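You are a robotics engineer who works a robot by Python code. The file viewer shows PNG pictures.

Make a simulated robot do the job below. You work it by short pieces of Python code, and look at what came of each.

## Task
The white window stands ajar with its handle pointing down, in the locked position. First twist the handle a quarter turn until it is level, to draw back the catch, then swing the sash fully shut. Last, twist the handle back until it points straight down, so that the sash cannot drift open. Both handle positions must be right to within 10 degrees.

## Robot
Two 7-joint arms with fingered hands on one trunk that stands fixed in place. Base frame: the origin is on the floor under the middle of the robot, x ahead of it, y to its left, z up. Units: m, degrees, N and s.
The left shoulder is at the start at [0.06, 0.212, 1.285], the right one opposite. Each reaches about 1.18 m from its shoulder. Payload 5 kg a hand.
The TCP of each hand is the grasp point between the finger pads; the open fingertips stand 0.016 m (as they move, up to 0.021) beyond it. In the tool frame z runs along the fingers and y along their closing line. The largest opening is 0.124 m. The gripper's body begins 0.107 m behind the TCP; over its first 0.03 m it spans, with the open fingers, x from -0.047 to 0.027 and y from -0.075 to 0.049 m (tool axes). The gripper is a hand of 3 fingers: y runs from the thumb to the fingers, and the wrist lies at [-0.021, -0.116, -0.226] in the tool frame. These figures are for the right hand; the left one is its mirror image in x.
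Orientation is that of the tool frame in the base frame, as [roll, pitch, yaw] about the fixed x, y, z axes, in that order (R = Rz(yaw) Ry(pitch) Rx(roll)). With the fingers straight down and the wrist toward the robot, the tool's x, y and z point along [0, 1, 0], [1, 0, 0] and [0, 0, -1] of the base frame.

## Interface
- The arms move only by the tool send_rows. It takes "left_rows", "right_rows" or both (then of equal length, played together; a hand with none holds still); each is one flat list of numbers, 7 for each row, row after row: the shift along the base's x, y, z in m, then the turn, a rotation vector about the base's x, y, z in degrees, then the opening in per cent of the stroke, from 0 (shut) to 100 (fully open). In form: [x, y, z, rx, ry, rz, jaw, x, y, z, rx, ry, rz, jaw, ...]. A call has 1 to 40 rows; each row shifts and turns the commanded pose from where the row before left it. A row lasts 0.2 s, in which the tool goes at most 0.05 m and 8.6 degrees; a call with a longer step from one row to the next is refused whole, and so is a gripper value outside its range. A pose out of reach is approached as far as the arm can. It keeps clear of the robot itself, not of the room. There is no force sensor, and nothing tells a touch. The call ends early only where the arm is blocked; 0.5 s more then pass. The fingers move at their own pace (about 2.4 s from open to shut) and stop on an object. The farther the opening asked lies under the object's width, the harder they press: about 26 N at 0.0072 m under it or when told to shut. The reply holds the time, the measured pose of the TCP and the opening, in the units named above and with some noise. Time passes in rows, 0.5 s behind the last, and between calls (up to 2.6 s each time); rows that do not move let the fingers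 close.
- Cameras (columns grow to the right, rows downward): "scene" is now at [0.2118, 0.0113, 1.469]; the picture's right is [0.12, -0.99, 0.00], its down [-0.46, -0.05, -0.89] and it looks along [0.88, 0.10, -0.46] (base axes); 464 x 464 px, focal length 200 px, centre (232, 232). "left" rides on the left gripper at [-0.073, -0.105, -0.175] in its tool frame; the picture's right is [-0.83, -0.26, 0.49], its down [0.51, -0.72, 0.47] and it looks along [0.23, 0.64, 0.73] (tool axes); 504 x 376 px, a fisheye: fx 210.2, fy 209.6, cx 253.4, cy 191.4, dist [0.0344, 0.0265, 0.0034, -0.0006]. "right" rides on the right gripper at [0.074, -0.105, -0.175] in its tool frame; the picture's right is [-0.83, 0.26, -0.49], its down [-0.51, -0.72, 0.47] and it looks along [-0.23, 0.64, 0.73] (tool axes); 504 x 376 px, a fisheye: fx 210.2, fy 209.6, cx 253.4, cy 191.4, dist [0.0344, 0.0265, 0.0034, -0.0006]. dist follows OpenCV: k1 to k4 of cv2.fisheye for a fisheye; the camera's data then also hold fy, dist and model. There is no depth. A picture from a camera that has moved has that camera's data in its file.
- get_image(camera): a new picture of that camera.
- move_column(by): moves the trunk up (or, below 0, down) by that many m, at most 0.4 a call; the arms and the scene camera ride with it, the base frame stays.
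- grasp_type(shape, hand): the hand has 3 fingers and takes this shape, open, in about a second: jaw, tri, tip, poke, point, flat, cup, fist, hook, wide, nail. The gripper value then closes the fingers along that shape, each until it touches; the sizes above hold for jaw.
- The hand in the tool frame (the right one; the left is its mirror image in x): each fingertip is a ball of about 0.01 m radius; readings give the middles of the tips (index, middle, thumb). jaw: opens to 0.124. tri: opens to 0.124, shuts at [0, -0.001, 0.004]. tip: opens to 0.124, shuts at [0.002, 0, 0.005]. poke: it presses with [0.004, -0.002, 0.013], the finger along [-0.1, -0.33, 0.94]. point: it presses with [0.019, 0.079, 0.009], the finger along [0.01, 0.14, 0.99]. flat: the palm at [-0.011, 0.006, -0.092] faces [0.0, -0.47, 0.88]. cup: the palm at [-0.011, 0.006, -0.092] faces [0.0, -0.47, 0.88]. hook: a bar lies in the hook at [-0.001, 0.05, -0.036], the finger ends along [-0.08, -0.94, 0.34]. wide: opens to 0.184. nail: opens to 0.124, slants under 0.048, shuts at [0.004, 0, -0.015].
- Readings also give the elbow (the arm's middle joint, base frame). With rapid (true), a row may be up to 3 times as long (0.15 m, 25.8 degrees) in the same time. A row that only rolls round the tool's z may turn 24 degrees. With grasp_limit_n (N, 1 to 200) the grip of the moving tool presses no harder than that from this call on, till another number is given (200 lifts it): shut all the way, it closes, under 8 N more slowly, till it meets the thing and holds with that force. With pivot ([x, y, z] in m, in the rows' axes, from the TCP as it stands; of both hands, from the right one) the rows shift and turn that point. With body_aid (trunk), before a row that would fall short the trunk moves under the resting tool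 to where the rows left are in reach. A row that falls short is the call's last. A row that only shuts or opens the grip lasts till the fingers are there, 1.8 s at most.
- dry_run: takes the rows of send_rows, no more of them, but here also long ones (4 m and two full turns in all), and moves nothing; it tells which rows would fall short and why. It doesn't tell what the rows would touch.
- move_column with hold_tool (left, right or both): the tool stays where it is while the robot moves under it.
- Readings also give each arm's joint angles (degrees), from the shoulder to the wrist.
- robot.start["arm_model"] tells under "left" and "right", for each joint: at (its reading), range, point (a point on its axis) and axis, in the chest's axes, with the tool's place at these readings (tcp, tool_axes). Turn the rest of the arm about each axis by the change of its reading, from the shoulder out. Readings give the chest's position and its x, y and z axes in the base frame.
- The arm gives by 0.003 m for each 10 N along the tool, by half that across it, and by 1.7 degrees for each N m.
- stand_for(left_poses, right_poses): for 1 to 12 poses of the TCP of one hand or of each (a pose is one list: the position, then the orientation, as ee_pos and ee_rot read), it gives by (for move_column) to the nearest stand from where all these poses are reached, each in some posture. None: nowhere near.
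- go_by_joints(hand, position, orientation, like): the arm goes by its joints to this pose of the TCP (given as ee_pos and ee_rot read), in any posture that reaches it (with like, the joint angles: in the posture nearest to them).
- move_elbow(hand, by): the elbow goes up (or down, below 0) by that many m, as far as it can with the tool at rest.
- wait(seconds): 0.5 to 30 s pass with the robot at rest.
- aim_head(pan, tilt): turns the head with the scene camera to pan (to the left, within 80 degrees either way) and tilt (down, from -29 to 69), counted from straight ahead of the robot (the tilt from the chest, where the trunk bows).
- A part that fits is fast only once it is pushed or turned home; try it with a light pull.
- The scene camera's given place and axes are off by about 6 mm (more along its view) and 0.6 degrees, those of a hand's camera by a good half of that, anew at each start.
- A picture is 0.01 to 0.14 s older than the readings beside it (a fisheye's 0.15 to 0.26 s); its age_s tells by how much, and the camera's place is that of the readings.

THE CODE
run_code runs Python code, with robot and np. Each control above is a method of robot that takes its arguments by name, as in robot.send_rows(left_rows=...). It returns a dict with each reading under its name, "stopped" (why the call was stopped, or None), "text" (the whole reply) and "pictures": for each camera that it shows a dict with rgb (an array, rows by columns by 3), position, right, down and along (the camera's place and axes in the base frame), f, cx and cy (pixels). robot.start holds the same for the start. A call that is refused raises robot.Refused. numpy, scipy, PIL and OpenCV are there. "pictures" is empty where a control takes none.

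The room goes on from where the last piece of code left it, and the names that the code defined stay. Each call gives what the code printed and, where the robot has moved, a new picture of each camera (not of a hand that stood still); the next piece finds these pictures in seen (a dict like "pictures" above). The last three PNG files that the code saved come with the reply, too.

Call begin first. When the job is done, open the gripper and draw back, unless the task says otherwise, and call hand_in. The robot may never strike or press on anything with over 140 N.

Request:
begin()

```text
The code runs in /workdir/runs/start0.
time: 0.0
left_ee_pos: [0.4673, 0.3796, 1.4388]
left_ee_rot: [180.0, 0.0, 90.1]
left_finger_gap: 0.1234
left_shape: jaw
left_fingertips: [[-0.0087, 0.0712, 0.0035], [0.0157, 0.071, 0.0048], [0.0009, -0.0718, 0.0017]]
left_joint angles: [38.4, 111.2, 27.8, 121.3, 109.3, -83.9, 39.2]
left_elbow: [0.0407, 0.6529, 1.4748]
right_ee_pos: [0.5023, -0.0846, 1.4326]
right_ee_rot: [180.0, -0.2, 90.0]
right_finger_gap: 0.1236
right_shape: jaw
right_fingertips: [[0.0094, 0.0707, 0.0041], [-0.0162, 0.0721, 0.005], [0.0001, -0.0717, 0.0015]]
right_joint angles: [141.9, 42.5, -66.6, 122.3, -85.3, 108.2, -100.6]
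right_elbow: [0.3775, -0.5098, 1.478]
trunk travel left (down, up): [-0.475, 0.088]
chest position: [0.0415, 0.0007, 1.2927]
chest axes: [[0.9209, 0.0002, -0.3898], [-0.0002, 1.0, 0.0], [0.3898, 0.0001, 0.9209]]
head pan, tilt: [6.7, 27.6]
at 0 s; pictures: scene, right, left
```

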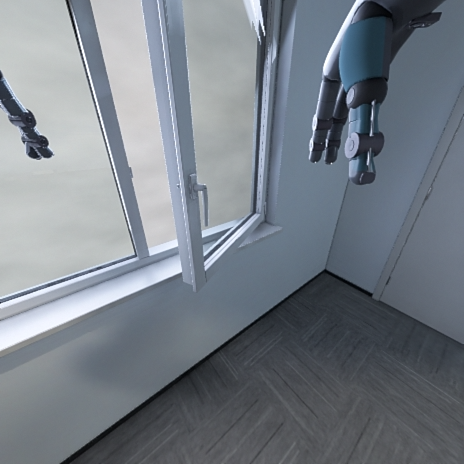

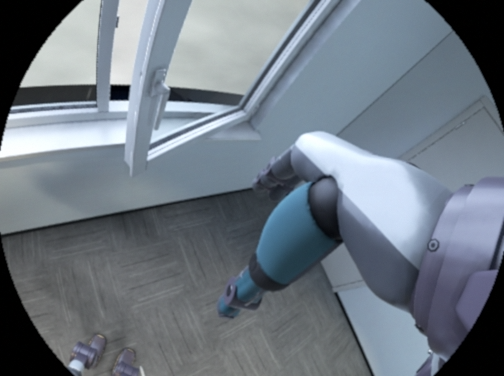

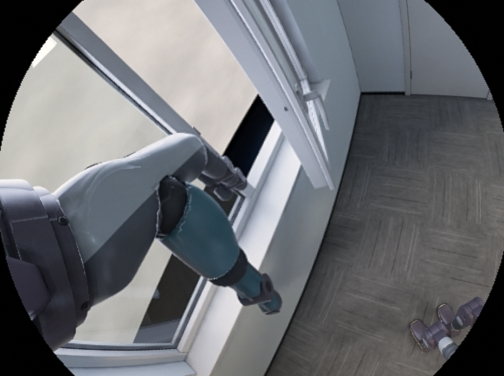

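```python
import numpy as np, cv2, json
from PIL import Image
from scipy.spatial.transform import Rotation as Rot
np.set_printoptions(precision=4, suppress=True)
S=robot.start
print(S.keys())
for k,v in S['pictures'].items():
    print(k,{a:b for a,b in v.items() if a!='rgb'})
print(S['arm_model'])
def save(p,name,box=None,scale=2):
    im=Image.fromarray(p['rgb'])
    if box: im=im.crop(box)
    im=im.resize((int(im.width*scale),int(im.height*scale)),Image.BICUBIC)
    im.save(name)
P0=S['pictures']
save(P0['scene'],'a.png',(130,120,290,300),6)
save(P0['right'],'b.png',(100,30,280,190),6)
save(P0['left'],'c.png',(240,40,380,200),6)
```

```text
dict_keys(['stopped', 'text', 'time', 'left_ee_pos', 'left_ee_rot', 'left_finger_gap', 'left_shape', 'left_fingertips', 'left_joint angles', 'left_elbow', 'right_ee_pos', 'right_ee_rot', 'right_finger_gap', 'right_shape', 'right_fingertips', 'right_joint angles', 'right_elbow', 'trunk travel left (down, up)', 'chest position', 'chest axes', 'head pan, tilt', 'pictures', 'arm_model'])
scene {'position': array([0.2118, 0.0113, 1.469 ]), 'right': array([ 0.1172, -0.9931,  0.    ]), 'down': array([-0.4596, -0.0542, -0.8865]), 'along': array([ 0.8804,  0.1039, -0.4628]), 'f': 199.7, 'cx': 232.0, 'cy': 232.0, 'age_s': 0.032}
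right {'position': array([ 0.3953, -0.0112,  1.6089]), 'right': array([ 0.2643, -0.8295,  0.492 ]), 'down': array([-0.7223, -0.5083, -0.469 ]), 'along': array([ 0.6391, -0.2315, -0.7335]), 'f': 210.2, 'cx': 253.4, 'cy': 191.4, 'fy': 209.6, 'dist': array([ 0.0344,  0.0265,  0.0034, -0.0006]), 'model': 'fisheye', 'age_s': 0.205}
left {'position': array([0.361 , 0.3042, 1.6149]), 'right': array([-0.263 , -0.8302, -0.4915]), 'down': array([-0.721 ,  0.5077, -0.4717]), 'along': array([ 0.6411,  0.2303, -0.7321]), 'f': 210.2, 'cx': 253.4, 'cy': 191.4, 'fy': 209.6, 'dist': array([ 0.0344,  0.0265,  0.0034, -0.0006]), 'model': 'fisheye', 'age_s': 0.238}
{'left': {'at': [38.37, 111.15, 27.82, 121.29, 109.25, -83.9, 39.23], 'range': [[-66.0, 170.0], [-23.0, 147.0], [-147.0, 147.0], [2.0, 144.0], [-164.0, 164.0], [-115.0, 115.0], [-172.0, 172.0]], 'point': [[0.02, 0.1279, 0.0], [0.02, 0.2117, 0.0], [-0.0122, 0.3456, 0.0406], [-0.072, 0.6519, 0.1673], [-0.0034, 0.5886, 0.2793], [0.1401, 0.3999, 0.4637], [0.1877, 0.3999, 0.4361]], 'axis': [[0.0, -1.0, 0.0], [0.784, 0.0, 0.6208], [0.224, -0.9326, -0.2829], [0.8779, 0.3191, -0.357], [-0.478, 0.6282, -0.6139], [-0.3162, -0.7751, -0.547], [-0.8656, -0.0002, 0.5007]], 'slides': [False, False, False, False, False, False, False], 'tcp': [0.3347, 0.3786, 0.3012], 'tool_axes': [[-0.0006, 1.0, -0.0006], [0.9208, 0.0008, 0.3899], [0.3899, -0.0003, -0.9208]]}, 'right': {'at': [141.88, 42.48, -66.63, 122.35, -85.33, 108.23, -100.57], 'range': [[-66.0, 170.0], [-23.0, 147.0], [-147.0, 147.0], [2.0, 144.0], [-164.0, 164.0], [-115.0, 115.0], [-172.0, 172.0]], 'point': [[0.02, -0.128, 0.0], [0.02, -0.2117, 0.0], [0.0853, -0.3087, 0.0833], [0.2403, -0.5105, 0.3039], [0.2295, -0.3861, 0.3791], [0.1742, -0.1058, 0.4718], [0.2218, -0.1058, 0.4442]], 'axis':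 [[0.0, -1.0, 0.0], [0.7868, 0.0, -0.6172], [0.4552, -0.6753, 0.5803], [-0.8876, -0.2925, 0.3559], [-0.1839, 0.9333, 0.3084], [-0.4932, 0.1837, -0.8503], [0.8651, 0.001, -0.5016]], 'slides': [False, False, False, False, False, False, False], 'tcp': [0.3686, -0.0842, 0.3091], 'tool_axes': [[-0.0008, 1.0, 0.0007], [0.9212, 0.0004, 0.389], [0.389, 0.0009, -0.9212]]}}
at 0 s; pictures: a.png, b.png, c.png
```

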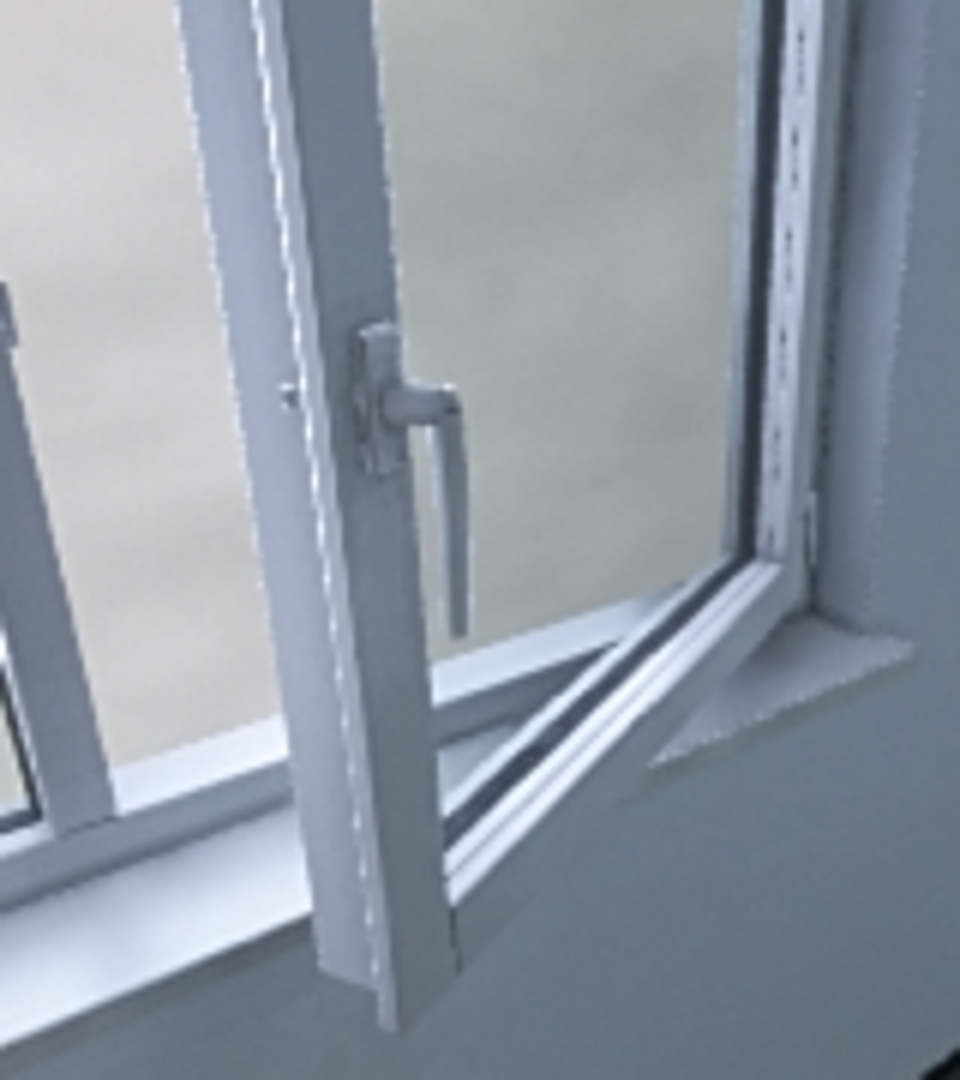

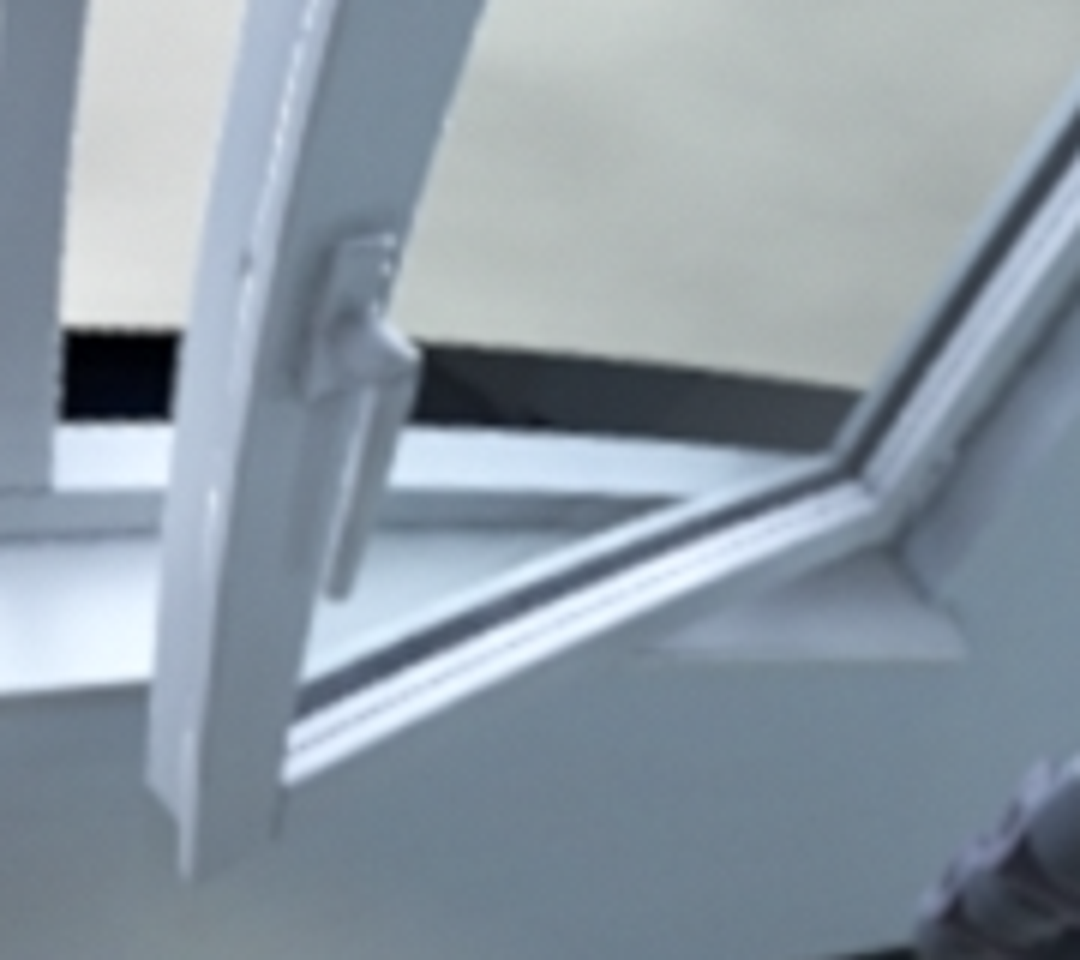

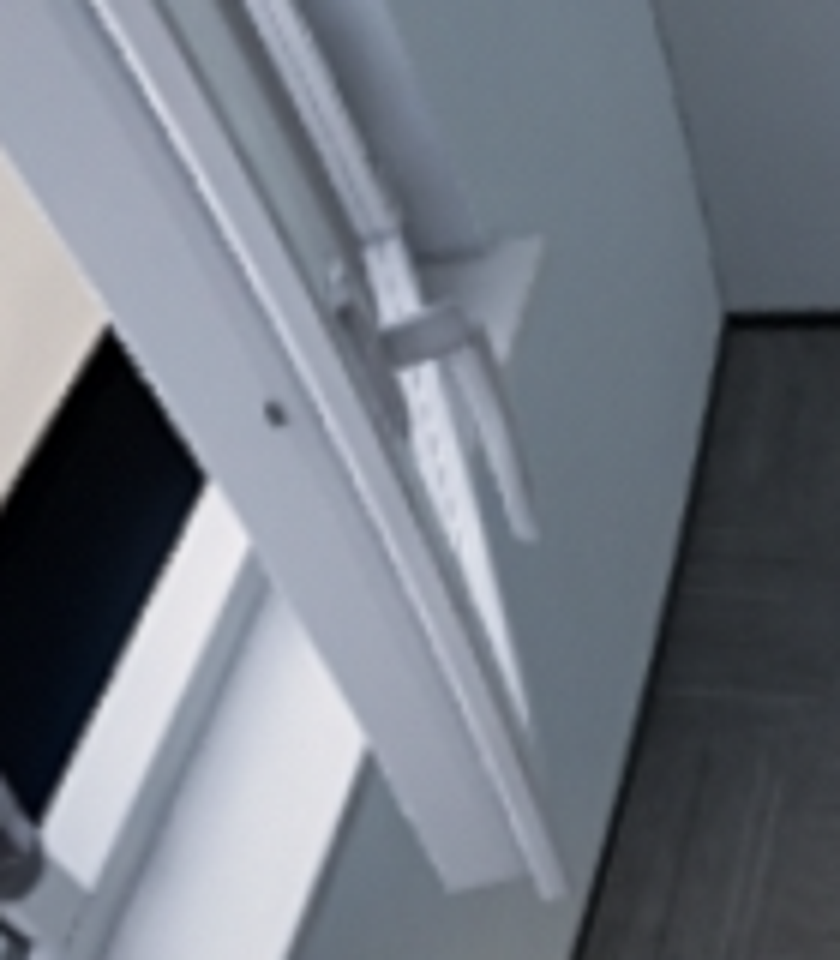

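```python
def ray(p,u,v):
    if p.get('model')=='fisheye':
        x=(u-p['cx'])/p['f']; y=(v-p['cy'])/p['fy']
        td=np.hypot(x,y); k=p['dist']; t=td
        for _ in range(30):
            f=t*(1+k[0]*t**2+k[1]*t**4+k[2]*t**6+k[3]*t**8)-td
            df=1+3*k[0]*t**2+5*k[1]*t**4+7*k[2]*t**6+9*k[3]*t**8
            t-=f/df
        s=np.sin(t)/td if td>1e-9 else 1
        d=np.array([x*s,y*s,np.cos(t)])
    else:
        d=np.array([(u-p['cx'])/p['f'],(v-p['cy'])/p['f'],1.]); d/=np.linalg.norm(d)
    D=d[0]*np.array(p['right'])+d[1]*np.array(p['down'])+d[2]*np.array(p['along'])
    return np.array(p['position']),D/np.linalg.norm(D)
def proj(p,X):
    d=np.array(X)-p['position']
    c=np.array([d@p['right'],d@p['down'],d@p['along']])
    if p.get('model')=='fisheye':
        r=np.hypot(c[0],c[1]); t=np.arctan2(r,c[2]); k=p['dist']
        td=t*(1+k[0]*t**2+k[1]*t**4+k[2]*t**6+k[3]*t**8)
        return np.array([p['cx']+p['f']*td*c[0]/r,p['cy']+p['fy']*td*c[1]/r])
    return np.array([p['cx']+p['f']*c[0]/c[2],p['cy']+p['f']*c[1]/c[2]])
def tri(obs):
    A=np.zeros((3,3));b=np.zeros(3)
    rs=[ray(p,u,v) for p,u,v in obs]
    for o,d in rs:
        M=np.eye(3)-np.outer(d,d);A+=M;b+=M@o
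    X=np.linalg.solve(A,b)
    return X,[np.round(proj(p,X)-[u,v],1) for p,u,v in obs]
def onplane(p,u,v,n,c):
    o,d=ray(p,u,v); n=np.array(n,float); t=(c-n@o)/(n@d); return o+t*d
def A(x,y): return (P0['scene'],130+x/6-.5,120+y/6-.5)
def B(x,y): return (P0['right'],100+x/6-.5,30+y/6-.5)
def C(x,y): return (P0['left'],240+x/6-.5,40+y/6-.5)
print('tip',tri([A(459,636),B(337,600),C(527,541)]))
print('hub top',tri([A(450,400),B(405,355),C(462,325)]))
print('sash bottom corner',tri([A(395,1032),B(190,882),C(562,897)]))
print('sash bottom outer corner',tri([A(319,966),B(148,782),C(449,891)]))
print('catch',tri([A(290,397),B(245,264),C(274,412)]))
print('sill corner',tri([A(913,645),B(965,657),C(543,237)]))
print('hinge bottom',tri([A(812,530),B(940,465)]))
print('glass corner',tri([A(782,565),B(876,508)]))
print('glass corner2',tri([A(450,903),B(286,785)]))
print('frame bottom corner',tri([A(810,610),B(897,545)]))
print('mullion',tri([A(114,815),B(53,489)]))
```

```text
tip (array([0.7801, 0.1689, 1.1872]), [array([-1.7,  0.4]), array([ 2.5, -2. ]), array([2. , 1.4])])
hub top (array([0.778 , 0.1655, 1.3183]), [array([-2.2, -0.3]), array([2.4, 0.6]), array([0.8, 0.4])])
sash bottom corner (array([0.7661, 0.2235, 0.9122]), [array([-1.2, -0.4]), array([ 2.1, -1.5]), array([1.6, 2. ])])
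sash bottom outer corner (array([0.801 , 0.2832, 0.93  ]), [array([-1.1, -0.3]), array([ 2. , -1.9]), array([1.7, 2.1])])
catch (array([0.7866, 0.2487, 1.3167]), [array([-1.8, -0.9]), array([ 3. , -1.2]), array([1.9, 2.4])])
sill corner (array([ 1.4352, -0.1727,  0.882 ]), [array([-0.7,  0.2]), array([ 1.6, -2.1]), array([1.8, 1.7])])
hinge bottom (array([ 1.5045, -0.052 ,  0.9894]), [array([-1.2, -0.3]), array([1., 1.])])
glass corner (array([ 1.339 , -0.0196,  1.0118]), [array([-0.8, -0.1]), array([0.7, 0.6])])
glass corner2 (array([0.801 , 0.1895, 0.9909]), [array([-0.9, -0.2]), array([0.8, 0.6])])
frame bottom corner (array([ 1.4736, -0.0586,  0.9036]), [array([-0.7, -0.1]), array([0.6, 0.5])])
mullion (array([0.9378, 0.4926, 0.9411]), [array([-0.6, -0.2]), array([0.5, 0.4])])
at 0 s; pictures: none, as the robot has not moved
```

```python
V={}
V['s0']=P0['scene'];V['r0']=P0['right'];V['l0']=P0['left']
r=robot.aim_head(pan=20,tilt=10); print(r['text']); print(r['pictures'].keys())
r=robot.get_image(camera='scene'); V['s1']=r['pictures']['scene']; save(V['s1'],'a.png',None,2)
r=robot.aim_head(pan=20,tilt=-15)
r=robot.get_image(camera='scene'); V['s2']=r['pictures']['scene']; save(V['s2'],'b.png',None,2)
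r=robot.aim_head(pan=40,tilt=30)
r=robot.get_image(camera='scene'); V['s3']=r['pictures']['scene']; save(V['s3'],'c.png',None,2)
for k in ['s1','s2','s3']: print({a:b for a,b in V[k].items() if a!='rgb'})
r=robot.aim_head(pan=20,tilt=20)
```

```text
time: 1.2
left_ee_pos: [0.4674, 0.3795, 1.4388]
left_ee_rot: [180.0, 0.0, 90.0]
left_finger_gap: 0.1234
left_shape: jaw
left_fingertips: [[-0.0087, 0.0712, 0.0035], [0.0157, 0.071, 0.0048], [0.0009, -0.0718, 0.0017]]
left_joint angles: [38.4, 111.1, 27.8, 121.3, 109.3, -83.9, 39.2]
left_elbow: [0.0407, 0.6529, 1.4748]
right_ee_pos: [0.5023, -0.0847, 1.4326]
right_ee_rot: [-179.9, -0.2, 90.0]
right_finger_gap: 0.1237
right_shape: jaw
right_fingertips: [[0.0094, 0.0707, 0.0041], [-0.0162, 0.0721, 0.005], [0.0001, -0.0717, 0.0015]]
right_joint angles: [141.9, 42.5, -66.6, 122.3, -85.3, 108.2, -100.6]
right_elbow: [0.3813, -0.5099, 1.4775]
trunk travel left (down, up): [-0.475, 0.088]
chest position: [0.0415, 0.0007, 1.2927]
chest axes: [[0.9209, 0.0, -0.3898], [0.0, 1.0, 0.0], [0.3898, 0.0, 0.9209]]
head pan, tilt: [19.9, 10.1]
dict_keys([])
{'position': array([0.2087, 0.0336, 1.4991]), 'right': array([ 0.3405, -0.9402,  0.    ]), 'down': array([-0.1644, -0.0595, -0.9846]), 'along': array([ 0.9258,  0.3353, -0.1748]), 'f': 199.7, 'cx': 232.0, 'cy': 232.0, 'age_s': 0.03}
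{'position': array([0.1968, 0.0293, 1.5403]), 'right': array([ 0.3406, -0.9402,  0.    ]), 'down': array([ 0.2447,  0.0886, -0.9655]), 'along': array([0.9078, 0.3288, 0.2602]), 'f': 199.7, 'cx': 232.0, 'cy': 232.0, 'age_s': 0.018}
{'position': array([0.1891, 0.0613, 1.4651]), 'right': array([ 0.6417, -0.7669,  0.    ]), 'down': array([-0.3824, -0.32  , -0.8668]), 'along': array([ 0.6648,  0.5563, -0.4986]), 'f': 199.7, 'cx': 232.0, 'cy': 232.0, 'age_s': 0.036}
at 5 s; pictures: scene, a.png, b.png, c.png
```

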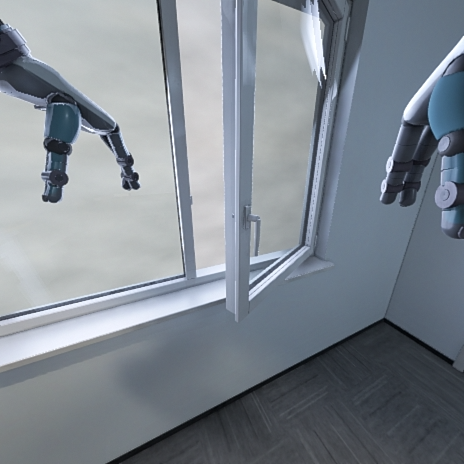

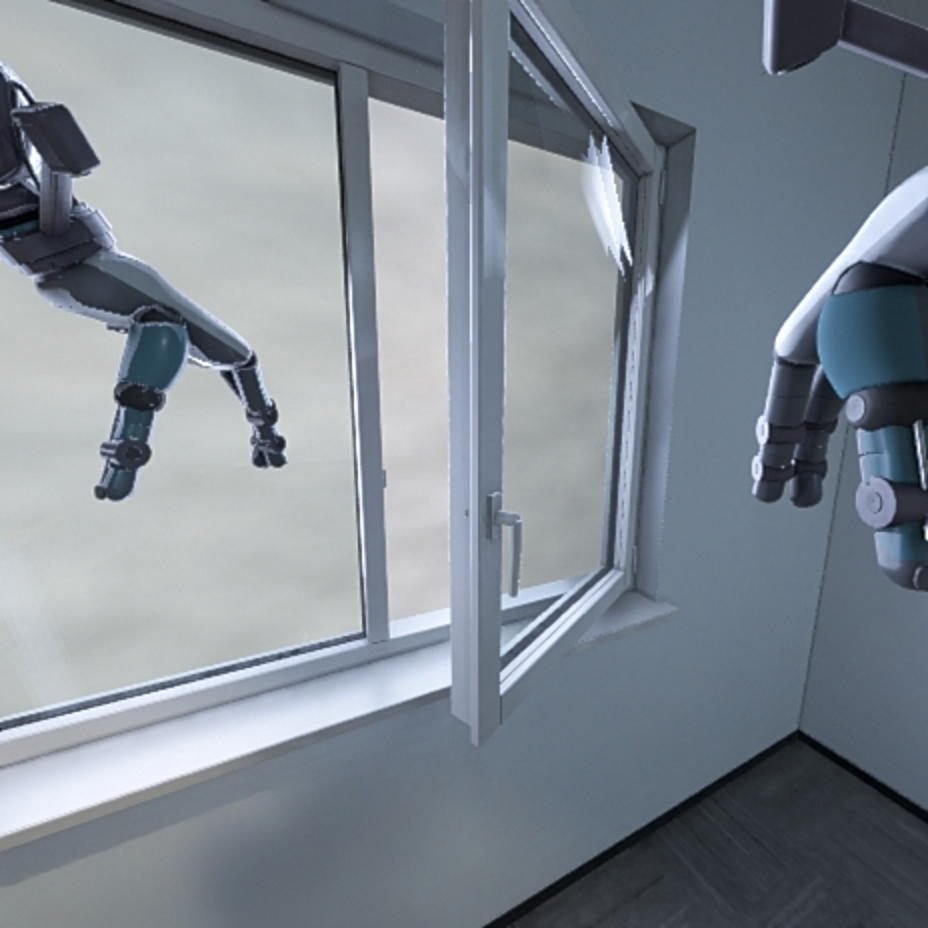

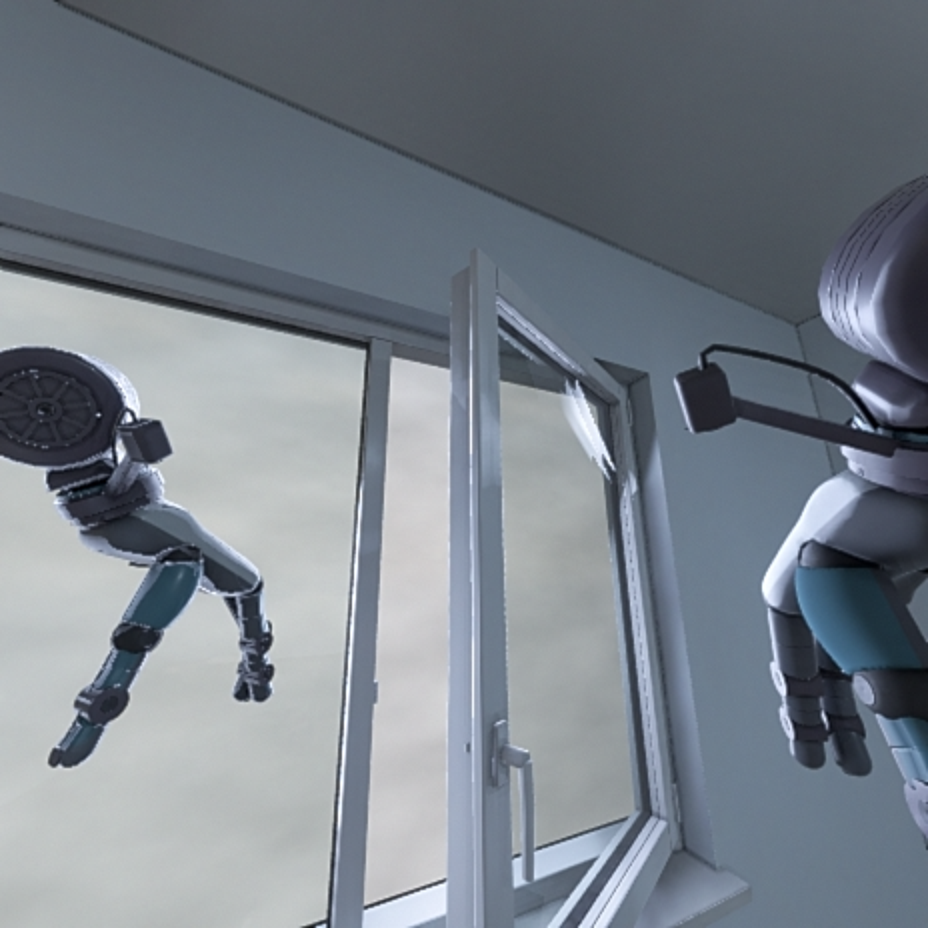

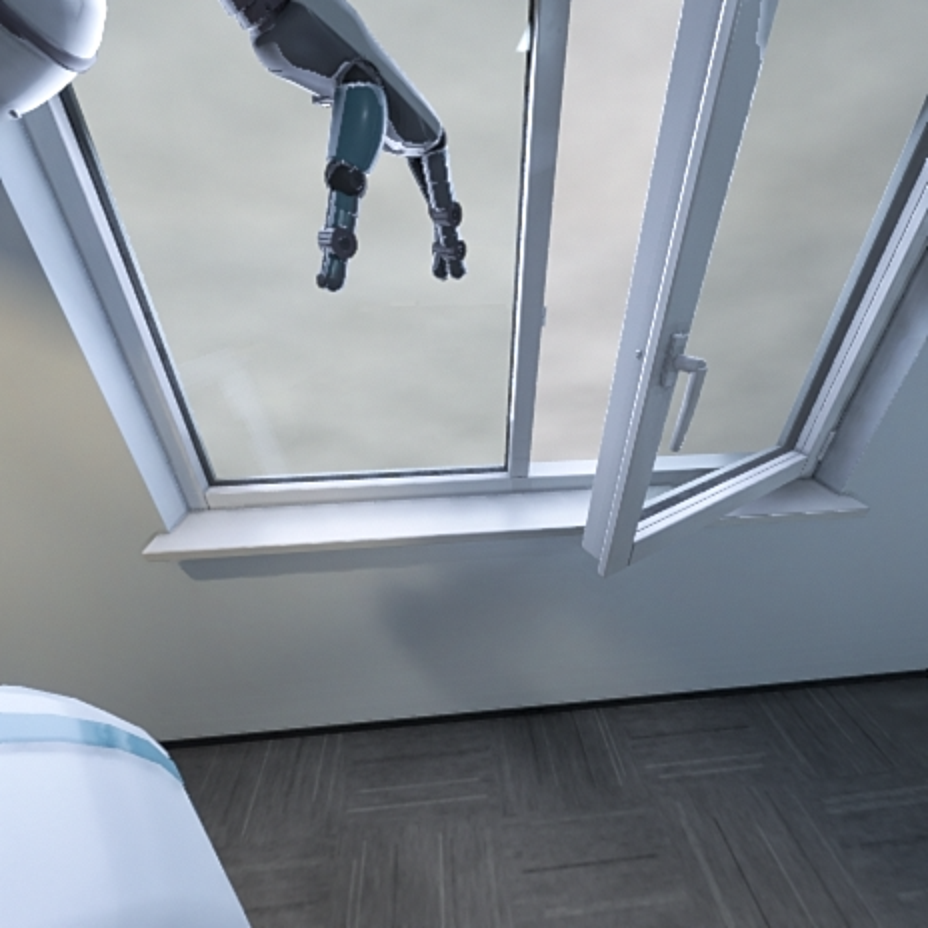

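```python
a=onplane(V['s3'],143/2,553/2,[0,0,1],0.89); b=onplane(V['s3'],868/2,507/2,[0,0,1],0.89)
print(a,b,np.degrees(np.arctan2(*(a-b)[1::-1])))
a=onplane(V['s3'],165/2,748/2,[0,0,1],0.); b=onplane(V['s3'],926/2,675/2,[0,0,1],0.)
print(a,b,np.degrees(np.arctan2(*(a-b)[1::-1])))
a=onplane(V['s3'],634/2,543/2,[0,0,1],0.99); b=onplane(V['s3'],806/2,458/2,[0,0,1],0.99)
print(a,b,np.degrees(np.arctan2(*(a-b)[1::-1])))
a=onplane(V['s0'],*A(450,903)[1:],[0,0,1],0.99); b=onplane(V['s0'],*A(782,565)[1:],[0,0,1],0.99)
print(a,b,np.degrees(np.arctan2(*(a-b)[1::-1])))
def axes(phi):  # phi: direction hinge->free edge
    s=np.array([np.cos(np.radians(phi)),np.sin(np.radians(phi)),0]); n=np.array([s[1],-s[0],0]) # n: into the sash (outward)
    return s,n
def eul(R): return list(Rot.from_matrix(R).as_euler('xyz',degrees=True))
def Rof(e): return Rot.from_euler('xyz',e,degrees=True).as_matrix()
def RA(ax,deg): return Rot.from_rotvec(np.array(ax,float)/np.linalg.norm(ax)*np.radians(deg)).as_matrix()
H=np.array([1.47,-0.06,0]); hub=np.array([0.78,0.168,1.31]); phi0=159
def gpose(sw,tw,L=0.07,back=0):
    s,n=axes(phi0); R=np.column_stack([[0,0,1],-s,n]); p=hub+[0,0,-L]-back*n
    T=RA(n,-tw); R=T@R; p=hub+T@(p-hub)
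    Z=RA([0,0,1],-sw); return H+Z@(p-H),Z@R
poses=[]
for sw,tw,bk in [(0,0,.12),(0,0,0),(0,45,0),(0,90,0),(14,90,0),(28,90,0),(28,45,0),(28,0,0)]:
    p,R=gpose(sw,tw,back=bk); poses.append(list(p)+eul(R)); print(sw,tw,p,np.round(eul(R),1), p+R@[-.021,-.116,-.226])
print(robot.stand_for(right_poses=poses)['text'])
```

```text
[0.2422 0.9769 0.89  ] [ 1.4257 -0.1854  0.89  ] 135.51709689807544
[0.0741 1.2477 0.    ] [ 2.0349 -0.7043  0.    ] 135.12761910008442
[0.8005 0.1794 0.99  ] [ 1.3828 -0.0322  0.99  ] 160.0263565135103
[0.801 0.186 0.99 ] [ 1.391  -0.0258  0.99  ] 160.24895718939808
solution.py:74: UserWarning: Gimbal lock detected. Setting third angle to zero since it is not possible to uniquely determine all angles.
0 0 [0.737 0.056 1.24 ] [-111.  -90.    0.] [ 0.5477 -0.1134  1.219 ]
0 0 [0.78  0.168 1.24 ] [-111.  -90.    0.] [ 0.5907 -0.0014  1.219 ]
0 45 [0.8262 0.1503 1.2605] [ 90. -45. 159.] [ 0.6825 -0.0367  1.1636]
0 90 [0.8454 0.1429 1.31  ] [ 90.   0. 159.] [ 0.784  -0.0756  1.194 ]
14 90 [0.913 0.288 1.31 ] [ 90.   0. 145.] [0.8006 0.0908 1.194 ]
28 90 [1.0137 0.4124 1.31  ] [ 90.  -0. 131.] [0.8569 0.2483 1.194 ]
28 45 [1.0003 0.4279 1.2605] [ 90. -45. 131.] [0.7856 0.3303 1.1636]
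28 0 [0.9678 0.4652 1.24  ] [-139.  -90.    0.] [0.7211 0.4045 1.219 ]
by: None
at 5 s; pictures: scene
```

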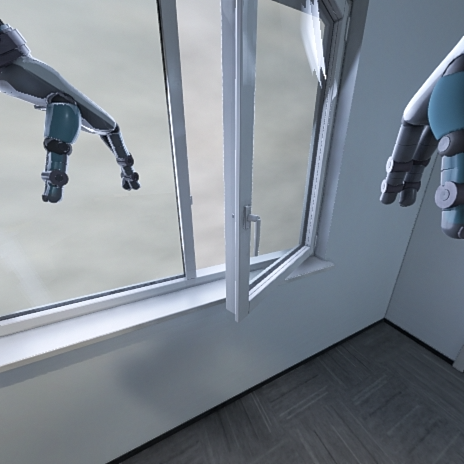

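```python
import warnings; warnings.filterwarnings('ignore')
phi0=160
for sw,tw,bk in [(0,0,.12),(0,0,0),(0,45,0),(0,90,0),(12,90,0),(25,90,0),(25,45,0),(25,0,0)]:
    p,R=gpose(sw,tw,back=bk)
    w=p+R@[-.021,-.116,-.226]
    print(sw,tw,p,round(np.linalg.norm(w-[.06,-.212,1.285]),3),robot.stand_for(right_poses=[list(p)+eul(R)])['text'],'| left',robot.stand_for(left_poses=[list(p)+eul(R)])['text'])
AM=S['arm_model']
def fk(hand,q,chest=None):
    m=AM[hand]; R=np.eye(3); t=np.zeros(3); pts=[]
    for i in range(7):
        ax=np.array(m['axis'][i]); pt=np.array(m['point'][i]); Ri=RA(ax,q[i]-m['at'][i])
        pts.append(R@pt+t)
        t=R@(pt-Ri@pt)+t; R=R@Ri
    p=R@np.array(m['tcp'])+t; Rt=R@np.array(m['tool_axes']).T
    cp,ca=chest if chest else (np.array(S['chest position']),np.array(S['chest axes']).T)
    return cp+ca@p,ca@Rt,[cp+ca@x for x in pts]
for h in ['left','right']:
    p,R,pts=fk(h,AM[h]['at']); print(p,np.round(eul(R),1)); print(np.array(pts))
```

```text
0 0 [0.739  0.0552 1.24  ] 0.506 by: 0.0 | left by: 0.0
0 0 [0.78  0.168 1.24 ] 0.576 by: 0.0 | left by: 0.0
0 45 [0.8265 0.1511 1.2605] 0.661 by: 0.0 | left by: 0.0
0 90 [0.8458 0.1441 1.31  ] 0.746 by: -0.1 | left by: -0.1
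12 90 [0.9018 0.2694 1.31  ] 0.796 by: -0.2 | left by: 0.0
25 90 [0.9905 0.3887 1.31  ] 0.898 by: -0.1 | left by: -0.1
25 45 [0.976  0.4032 1.2605] 0.877 by: -0.2 | left by: 0.0
25 0 [0.941  0.4382 1.24  ] 0.861 by: -0.1 | left by: 0.0
[0.4671 0.3794 1.4396] [180.    0.   90.1]
[[0.0599 0.1286 1.2849]
 [0.0599 0.2124 1.2849]
 [0.046  0.3463 1.3348]
 [0.0403 0.6526 1.4748]
 [0.1471 0.5893 1.5512]
 [0.3512 0.4007 1.6651]
 [0.3843 0.4007 1.6211]]
[ 0.5014 -0.0834  1.4337] [-180.    -0.1   90. ]
[[ 0.0599 -0.1273  1.2849]
 [ 0.06   -0.211   1.2849]
 [ 0.1526 -0.308   1.3362]
 [ 0.3814 -0.5097  1.4789]
 [ 0.4007 -0.3853  1.5524]
 [ 0.3858 -0.105   1.6593]
 [ 0.4189 -0.105   1.6153]]
at 5 s; pictures: scene
```

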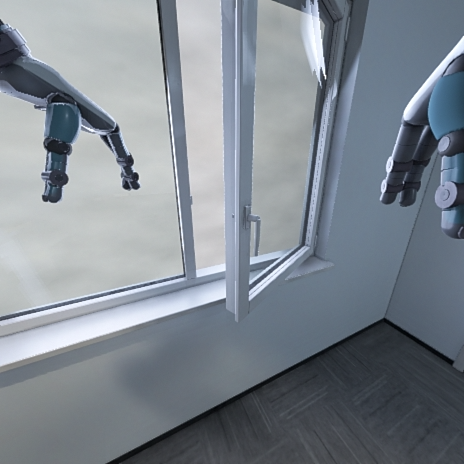

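```python
from scipy.optimize import least_squares
import time
def rotm(ax,deg):
    t=np.radians(deg); x,y,z=ax; K=np.array([[0,-z,y],[z,0,-x],[-y,x,0]]); return np.eye(3)+np.sin(t)*K+(1-np.cos(t))*K@K
MM={h:(np.array(AM[h]['axis'])/np.linalg.norm(AM[h]['axis'],axis=1)[:,None],np.array(AM[h]['point']),np.array(AM[h]['at']),np.array(AM[h]['range']),np.array(AM[h]['tcp']),np.array(AM[h]['tool_axes']).T) for h in AM}
CH0=(np.array(S['chest position']),np.array(S['chest axes']).T)
def fkj(hand,q,chest):
    AX,PT,AT,RG,TC,TA=MM[hand]; R=chest[1].copy(); t=chest[0].copy(); pts=[];axs=[]
    for i in range(7):
        Ri=rotm(AX[i],q[i]-AT[i]); pts.append(R@PT[i]+t); axs.append(R@AX[i])
        t=R@(PT[i]-Ri@PT[i])+t; R=R@Ri
    return R@TC+t,R@TA,np.array(pts),np.array(axs)
def ik(hand,p,R,q0,chest,it=60,center=0.0):
    RG=MM[hand][3]; q=np.array(q0,float)
    for k in range(it):
        pp,RR,pts,axs=fkj(hand,q,chest)
        e=np.r_[p-pp,0.3*Rot.from_matrix(R@RR.T).as_rotvec()]
        J=np.vstack([np.cross(axs,pp-pts).T,0.3*axs.T])
        W=np.ones(7)
        for _ in range(3):
            Jw=J*W; Ji=Jw.T@np.linalg.inv(Jw@Jw.T+1e-4*np.eye(6)); dq=np.degrees(Ji@e)
            bad=((q>=RG[:,1]-1e-6)&(dq>0))|((q<=RG[:,0]+1e-6)&(dq<0))
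            if not bad.any(): break
            W[bad]=0
        if center and k<it-10:
            g=np.clip(25-(q-RG[:,0]),0,None)-np.clip(25-(RG[:,1]-q),0,None)
            dq+=(np.eye(7)-Ji@Jw)@g*center*W
        m=np.abs(dq).max()
        if m>15: dq*=15/m
        q=np.clip(q+dq,RG[:,0],RG[:,1])
        if m<0.01: break
    return q,np.linalg.norm(e),np.minimum(q-RG[:,0],RG[:,1]-q).min()
def gp2(sw,tw,L=0.07,back=0,flip=False,tilt=0,lean=0):
    s,n=axes(phi0); R=np.column_stack([[0,0,1],-s,n]); p=hub+[0,0,-L]
    if flip: R=R@rotm([0,0,1],180)
    R=R@rotm([0,1,0],tilt)@rotm([1,0,0],lean)
    p=p-back*R[:,2]
    T=RA(n,-tw); R=T@R; p=hub+T@(p-hub)
    Z=RA([0,0,1],-sw); return H+Z@(p-H),Z@R
path=[(0,0),(0,22),(0,45),(0,67),(0,90),(8,90),(17,90),(25,90),(25,67),(25,45),(25,22),(25,0)]
rng=np.random.default_rng(0)
def survey(hand,chest,n=12,**kw):
    RG=MM[hand][3]; out=[]
    for k in range(n):
        q,e,m=ik(hand,*gp2(0,0,**kw),rng.uniform(RG[:,0]*.8,RG[:,1]*.8),chest,center=.3)
        if e>.002: continue
        qs=[];es=[];ms=[]
        for sw,tw in path:
            q,e,m=ik(hand,*gp2(sw,tw,**kw),q,chest,it=25,center=.3); qs.append(q);es.append(e);ms.append(m)
        out.append((max(es),-min(ms),np.array(qs),es))
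    out.sort(key=lambda x:(round(x[0],3),x[1])); return out
t0=time.time()
for hand in ['right','left']:
    for flip in [False,True]:
        o=survey(hand,CH0,flip=flip)
        print(hand,flip,[(round(x[0],3),round(-x[1],1)) for x in o])
        if o: print(np.round(o[0][2]).astype(int), np.round(o[0][3],3))
print(time.time()-t0)
```

```text
right False [(np.float64(0.0), np.float64(0.0)), (np.float64(0.0), np.float64(0.0)), (np.float64(0.001), np.float64(0.0)), (np.float64(0.001), np.float64(0.0)), (np.float64(0.001), np.float64(0.0)), (np.float64(0.037), np.float64(0.0)), (np.float64(0.037), np.float64(0.0)), (np.float64(0.037), np.float64(0.0)), (np.float64(0.037), np.float64(0.0))]
[[ 80  26 -60 112   1 -45 147]
 [ 78  25 -58 106 -19 -30 144]
 [ 72  20 -47  97 -44 -10 142]
 [ 64   4 -23  89 -64  21 128]
 [ 68   0 -16  81 -58  40 102]
 [ 71  -5 -22  75 -54  29  89]
 [ 77 -15 -23  61 -42  23  65]
 [ 88 -23 -22  35 -12  27  29]
 [ 84 -23 -30  41  36  22   5]
 [ 85 -20 -47  45  94  32 -20]
 [ 84 -23 -46  49 119  41 -26]
 [ 88 -23 -54  51 144  53 -20]] [0. 0. 0. 0. 0. 0. 0. 0. 0. 0. 0. 0.]
right True [(np.float64(0.0), np.float64(10.4)), (np.float64(0.0), np.float64(10.4)), (np.float64(0.0), np.float64(8.9)), (np.float64(0.12), np.float64(0.0)), (np.float64(0.122), np.float64(0.0))]
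[[101  26 -73  78 -19  59  11]
 [106  26 -75  76 -30  61   1]
 [111  26 -78  77 -42  59  -7]
 [116  28 -82  81 -54  54 -13]
 [122  29 -87  87 -69  47 -16]
 [126  19 -92  80 -77  41  -1]
 [128   4 -96  64 -82  39  10]
 [125 -13 -96  38 -82  42   8]
 [120 -12 -86  34 -70  43   6]
 [114 -12 -78  32 -59  44   6]
 [109 -12 -71  32 -47  43   8]
 [104 -12 -66  34 -35  40  10]] [0. 0. 0. 0. 0. 0. 0. 0. 0. 0. 0. 0.]
left False [(np.float64(0.0), np.float64(23.4)), (np.float64(0.0), np.float64(23.4)), (np.float64(0.0), np.float64(5.4)), (np.float64(0.095), np.float64(0.0)), (np.float64(0.196), np.float64(0.0)), (np.float64(0.196), np.float64(0.0))]
[[  62    2  -29  112  -52  -85  -52]
 [  61    2  -31  107  -64  -74  -27]
 [  62    2  -32   99  -80  -71    2]
 [  67    1  -34   91  -92  -76   29]
 [  73    0  -36   81 -101  -88   53]
 [  71    9  -33   86  -92  -79   59]
 [  71   17  -29   85  -83  -68   69]
 [  74   22  -28   78  -79  -57   80]
 [  71   29  -30   84  -68  -47   58]
 [  70   37  -33   90  -48  -41   32]
 [  76   48  -44   95  -23  -42    6]
 [  86   56  -56   98    0  -46  -18]] [0. 0. 0. 0. 0. 0. 0. 0. 0. 0. 0. 0.]
left True []
4.335586786270142
at 5 s; pictures: none, as the robot has not moved
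```

```python
LAST={'r':S}
def st(r): LAST['r']=r; return r
def pose(hand,r=None):
    r=r or LAST['r']; return np.array(r[hand+'_ee_pos']),Rof(r[hand+'_ee_rot'])
def rows_between(p0,R0,p1,R1,jaw,ds=0.03,da=6):
    rv=Rot.from_matrix(R1@R0.T).as_rotvec(degrees=True)
    n=int(max(1,np.ceil(np.linalg.norm(p1-p0)/ds),np.ceil(np.linalg.norm(rv)/da)))
    return [list((p1-p0)/n)+list(rv/n)+[jaw] for _ in range(n)]
def flat(rows): return [float(x) for r in rows for x in r]
def brief(r,hand):
    print('t',r['time'],'stopped',r['stopped'],hand,r[hand+'_ee_pos'],r[hand+'_ee_rot'],'gap',r[hand+'_finger_gap'],'q',r[hand+'_joint angles'],'elbow',r[hand+'_elbow'],'chest',r['chest position'])
def goto(hand,p,R,jaw=100,dry=False,ds=0.03,da=6,**kw):
    p0,R0=pose(hand); rows=rows_between(p0,R0,np.array(p,float),R,jaw,ds,da)
    if dry: return robot.dry_run(**{hand+'_rows':flat(rows)})
    for i in range(0,len(rows),40):
        r=st(robot.send_rows(**{hand+'_rows':flat(rows[i:i+40])},**kw))
        if r['stopped']: break
    brief(r,hand); return r
def pic(cam,key):
    r=robot.get_image(camera=cam); V[key]=r['pictures'][cam]; V[key]['cam']=cam; return V[key]
p,R=gp2(0,0,back=0.2); p=p+[0,0,0.04]
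print(p,goto('right',p,R,dry=True)['text'])
```

```text
[ 0.7116 -0.0199  1.28  ] every row is in reach
right fingertips at the last pose, as now bent (base frame): [[0.779, -0.041, 1.29], [0.78, -0.04, 1.265], [0.644, 0.006, 1.281]]
at 5 s; pictures: scene
```

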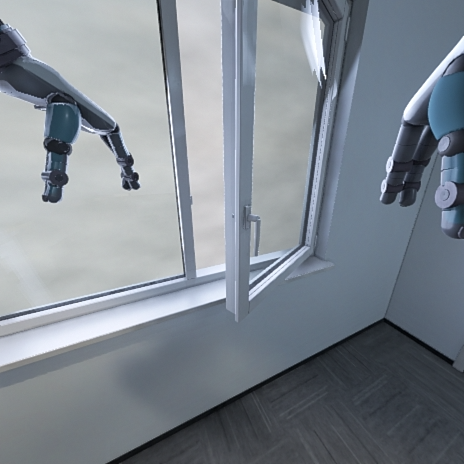

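```python
r=goto('right',p,R)
robot.wait(seconds=0.5)
save(pic('right','r1'),'a.png',None,2.5)
```

```text
t 9.0 stopped None right [0.712, -0.0196, 1.2816] [-172.8, -89.7, 63.2] gap 0.1238 q [75.1, 49.7, -48.6, 128.2, -163.0, 39.9, -36.8] elbow [0.3324, -0.5579, 1.1024] chest [0.042, 0.0004, 1.2926]
at 9 s; pictures: scene, right, a.png
```

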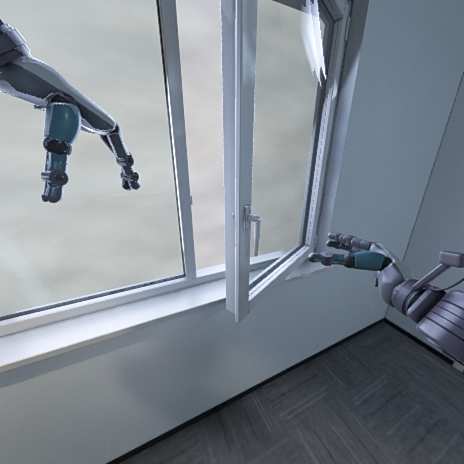

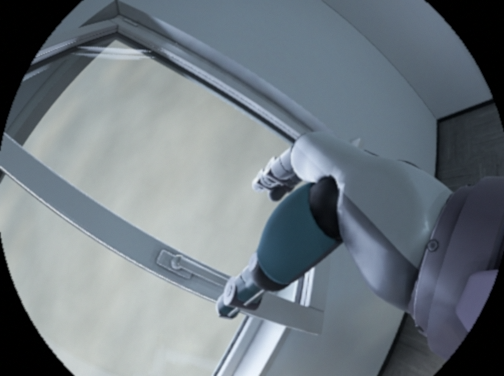

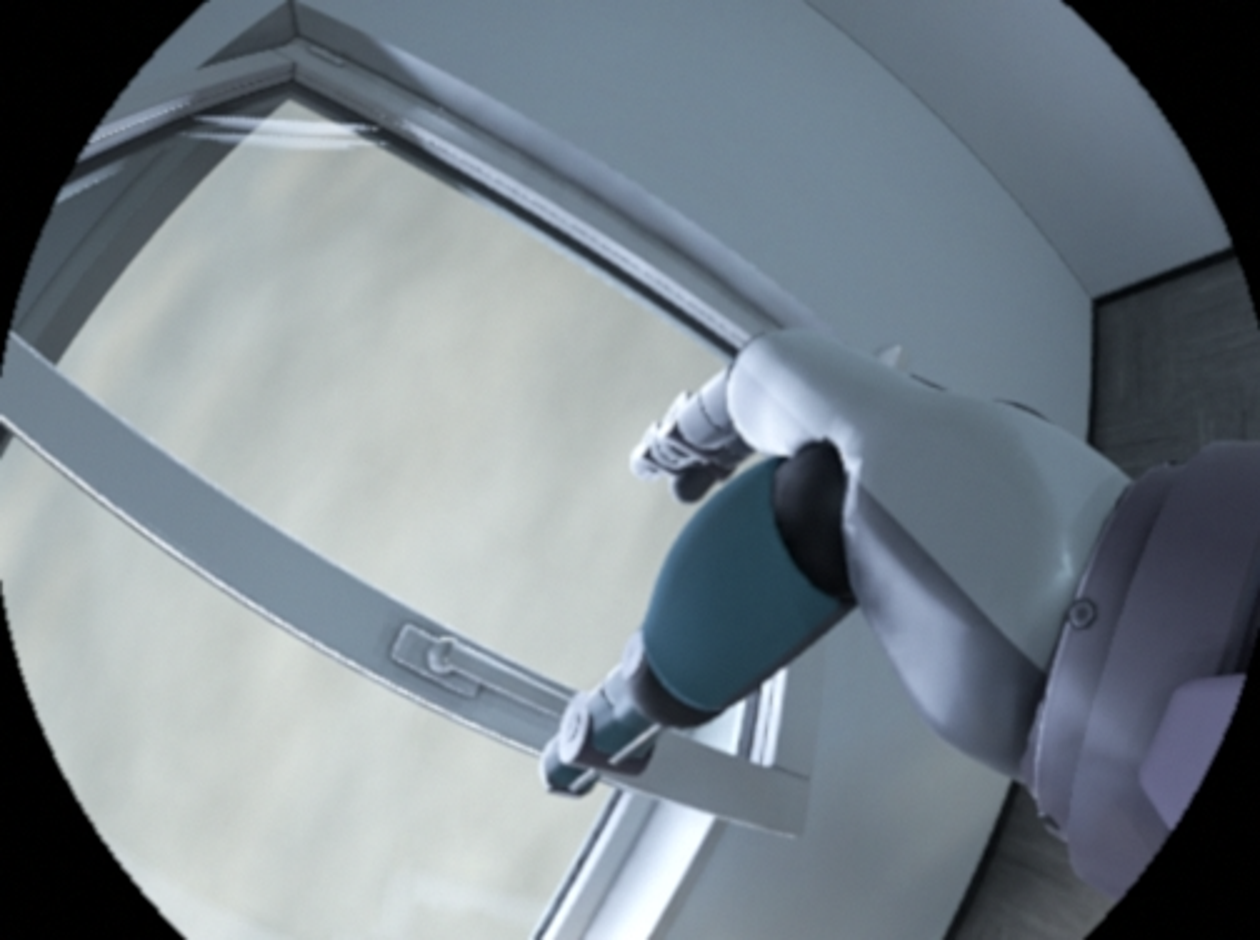

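```python
def vview(p,X,half=0.12,N=900):
    o=np.array(p['position']); a=np.array(X)-o; D=np.linalg.norm(a); a/=D
    rgt=np.cross(a,[0,0,1]); rgt/=np.linalg.norm(rgt); dn=np.cross(a,rgt)
    f=N/2/(half/D)
    u,v=np.meshgrid(np.arange(N)+.5,np.arange(N)+.5)
    d=((u-N/2)/f)[...,None]*rgt+((v-N/2)/f)[...,None]*dn+a
    c=np.stack([d@p['right'],d@p['down'],d@p['along']],-1)
    if p.get('model')=='fisheye':
        r=np.hypot(c[...,0],c[...,1]); t=np.arctan2(r,c[...,2]); k=p['dist']
        td=t*(1+k[0]*t**2+k[1]*t**4+k[2]*t**6+k[3]*t**8)
        mx=p['cx']+p['f']*td*c[...,0]/r; my=p['cy']+p['fy']*td*c[...,1]/r
    else:
        mx=p['cx']+p['f']*c[...,0]/c[...,2]; my=p['cy']+p['f']*c[...,1]/c[...,2]
    im=cv2.remap(p['rgb'],(mx-.5).astype(np.float32),(my-.5).astype(np.float32),cv2.INTER_CUBIC)
    return dict(rgb=im,position=o,right=rgt,down=dn,along=a,f=f,cx=N/2,cy=N/2,src=p)
def avgpic(cam,key,n=4):
    ims=[]
    for i in range(n):
        p=robot.get_image(camera=cam)['pictures'][cam]; ims.append(p['rgb'].astype(float))
    p=dict(p); p['rgb']=np.clip(np.mean(ims,0)+.5,0,255).astype(np.uint8); p['cam']=cam; V[key]=p; return p
def enh(im):
    lo,hi=np.percentile(im,[0.5,99.7]); return np.clip((im.astype(float)-lo)/(hi-lo)*255,0,255).astype(np.uint8)
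def show(v,name): Image.fromarray(enh(v['rgb'])).save(name)
W={}
s,n=axes(phi0)
p,R=gp2(0,0,back=0.11); p=p-0.1*s+[0,0,-0.06]
print(goto('right',p,R,dry=True)['text'])
r=goto('right',p,R); st(robot.wait(seconds=0.7))
avgpic('right','r2')
W['r2']=vview(V['r2'],[0.785,0.185,1.27]); show(W['r2'],'a.png')
W['r1']=vview(V['r1'],[0.785,0.185,1.27]); show(W['r1'],'b.png')
```

```text
every row is in reach
right fingertips at the last pose, as now bent (base frame): [[0.903, 0.009, 1.189], [0.904, 0.009, 1.164], [0.768, 0.057, 1.18]]
t 11.1 stopped None right [0.8338, 0.0301, 1.1786] [-164.8, -89.9, 54.8] gap 0.1238 q [64.2, 30.1, -40.2, 106.8, -160.7, 30.4, -60.5] elbow [0.3623, -0.4297, 0.9836] chest [0.0421, 0.0003, 1.2941]
at 12 s; pictures: scene, right, a.png, b.png
```

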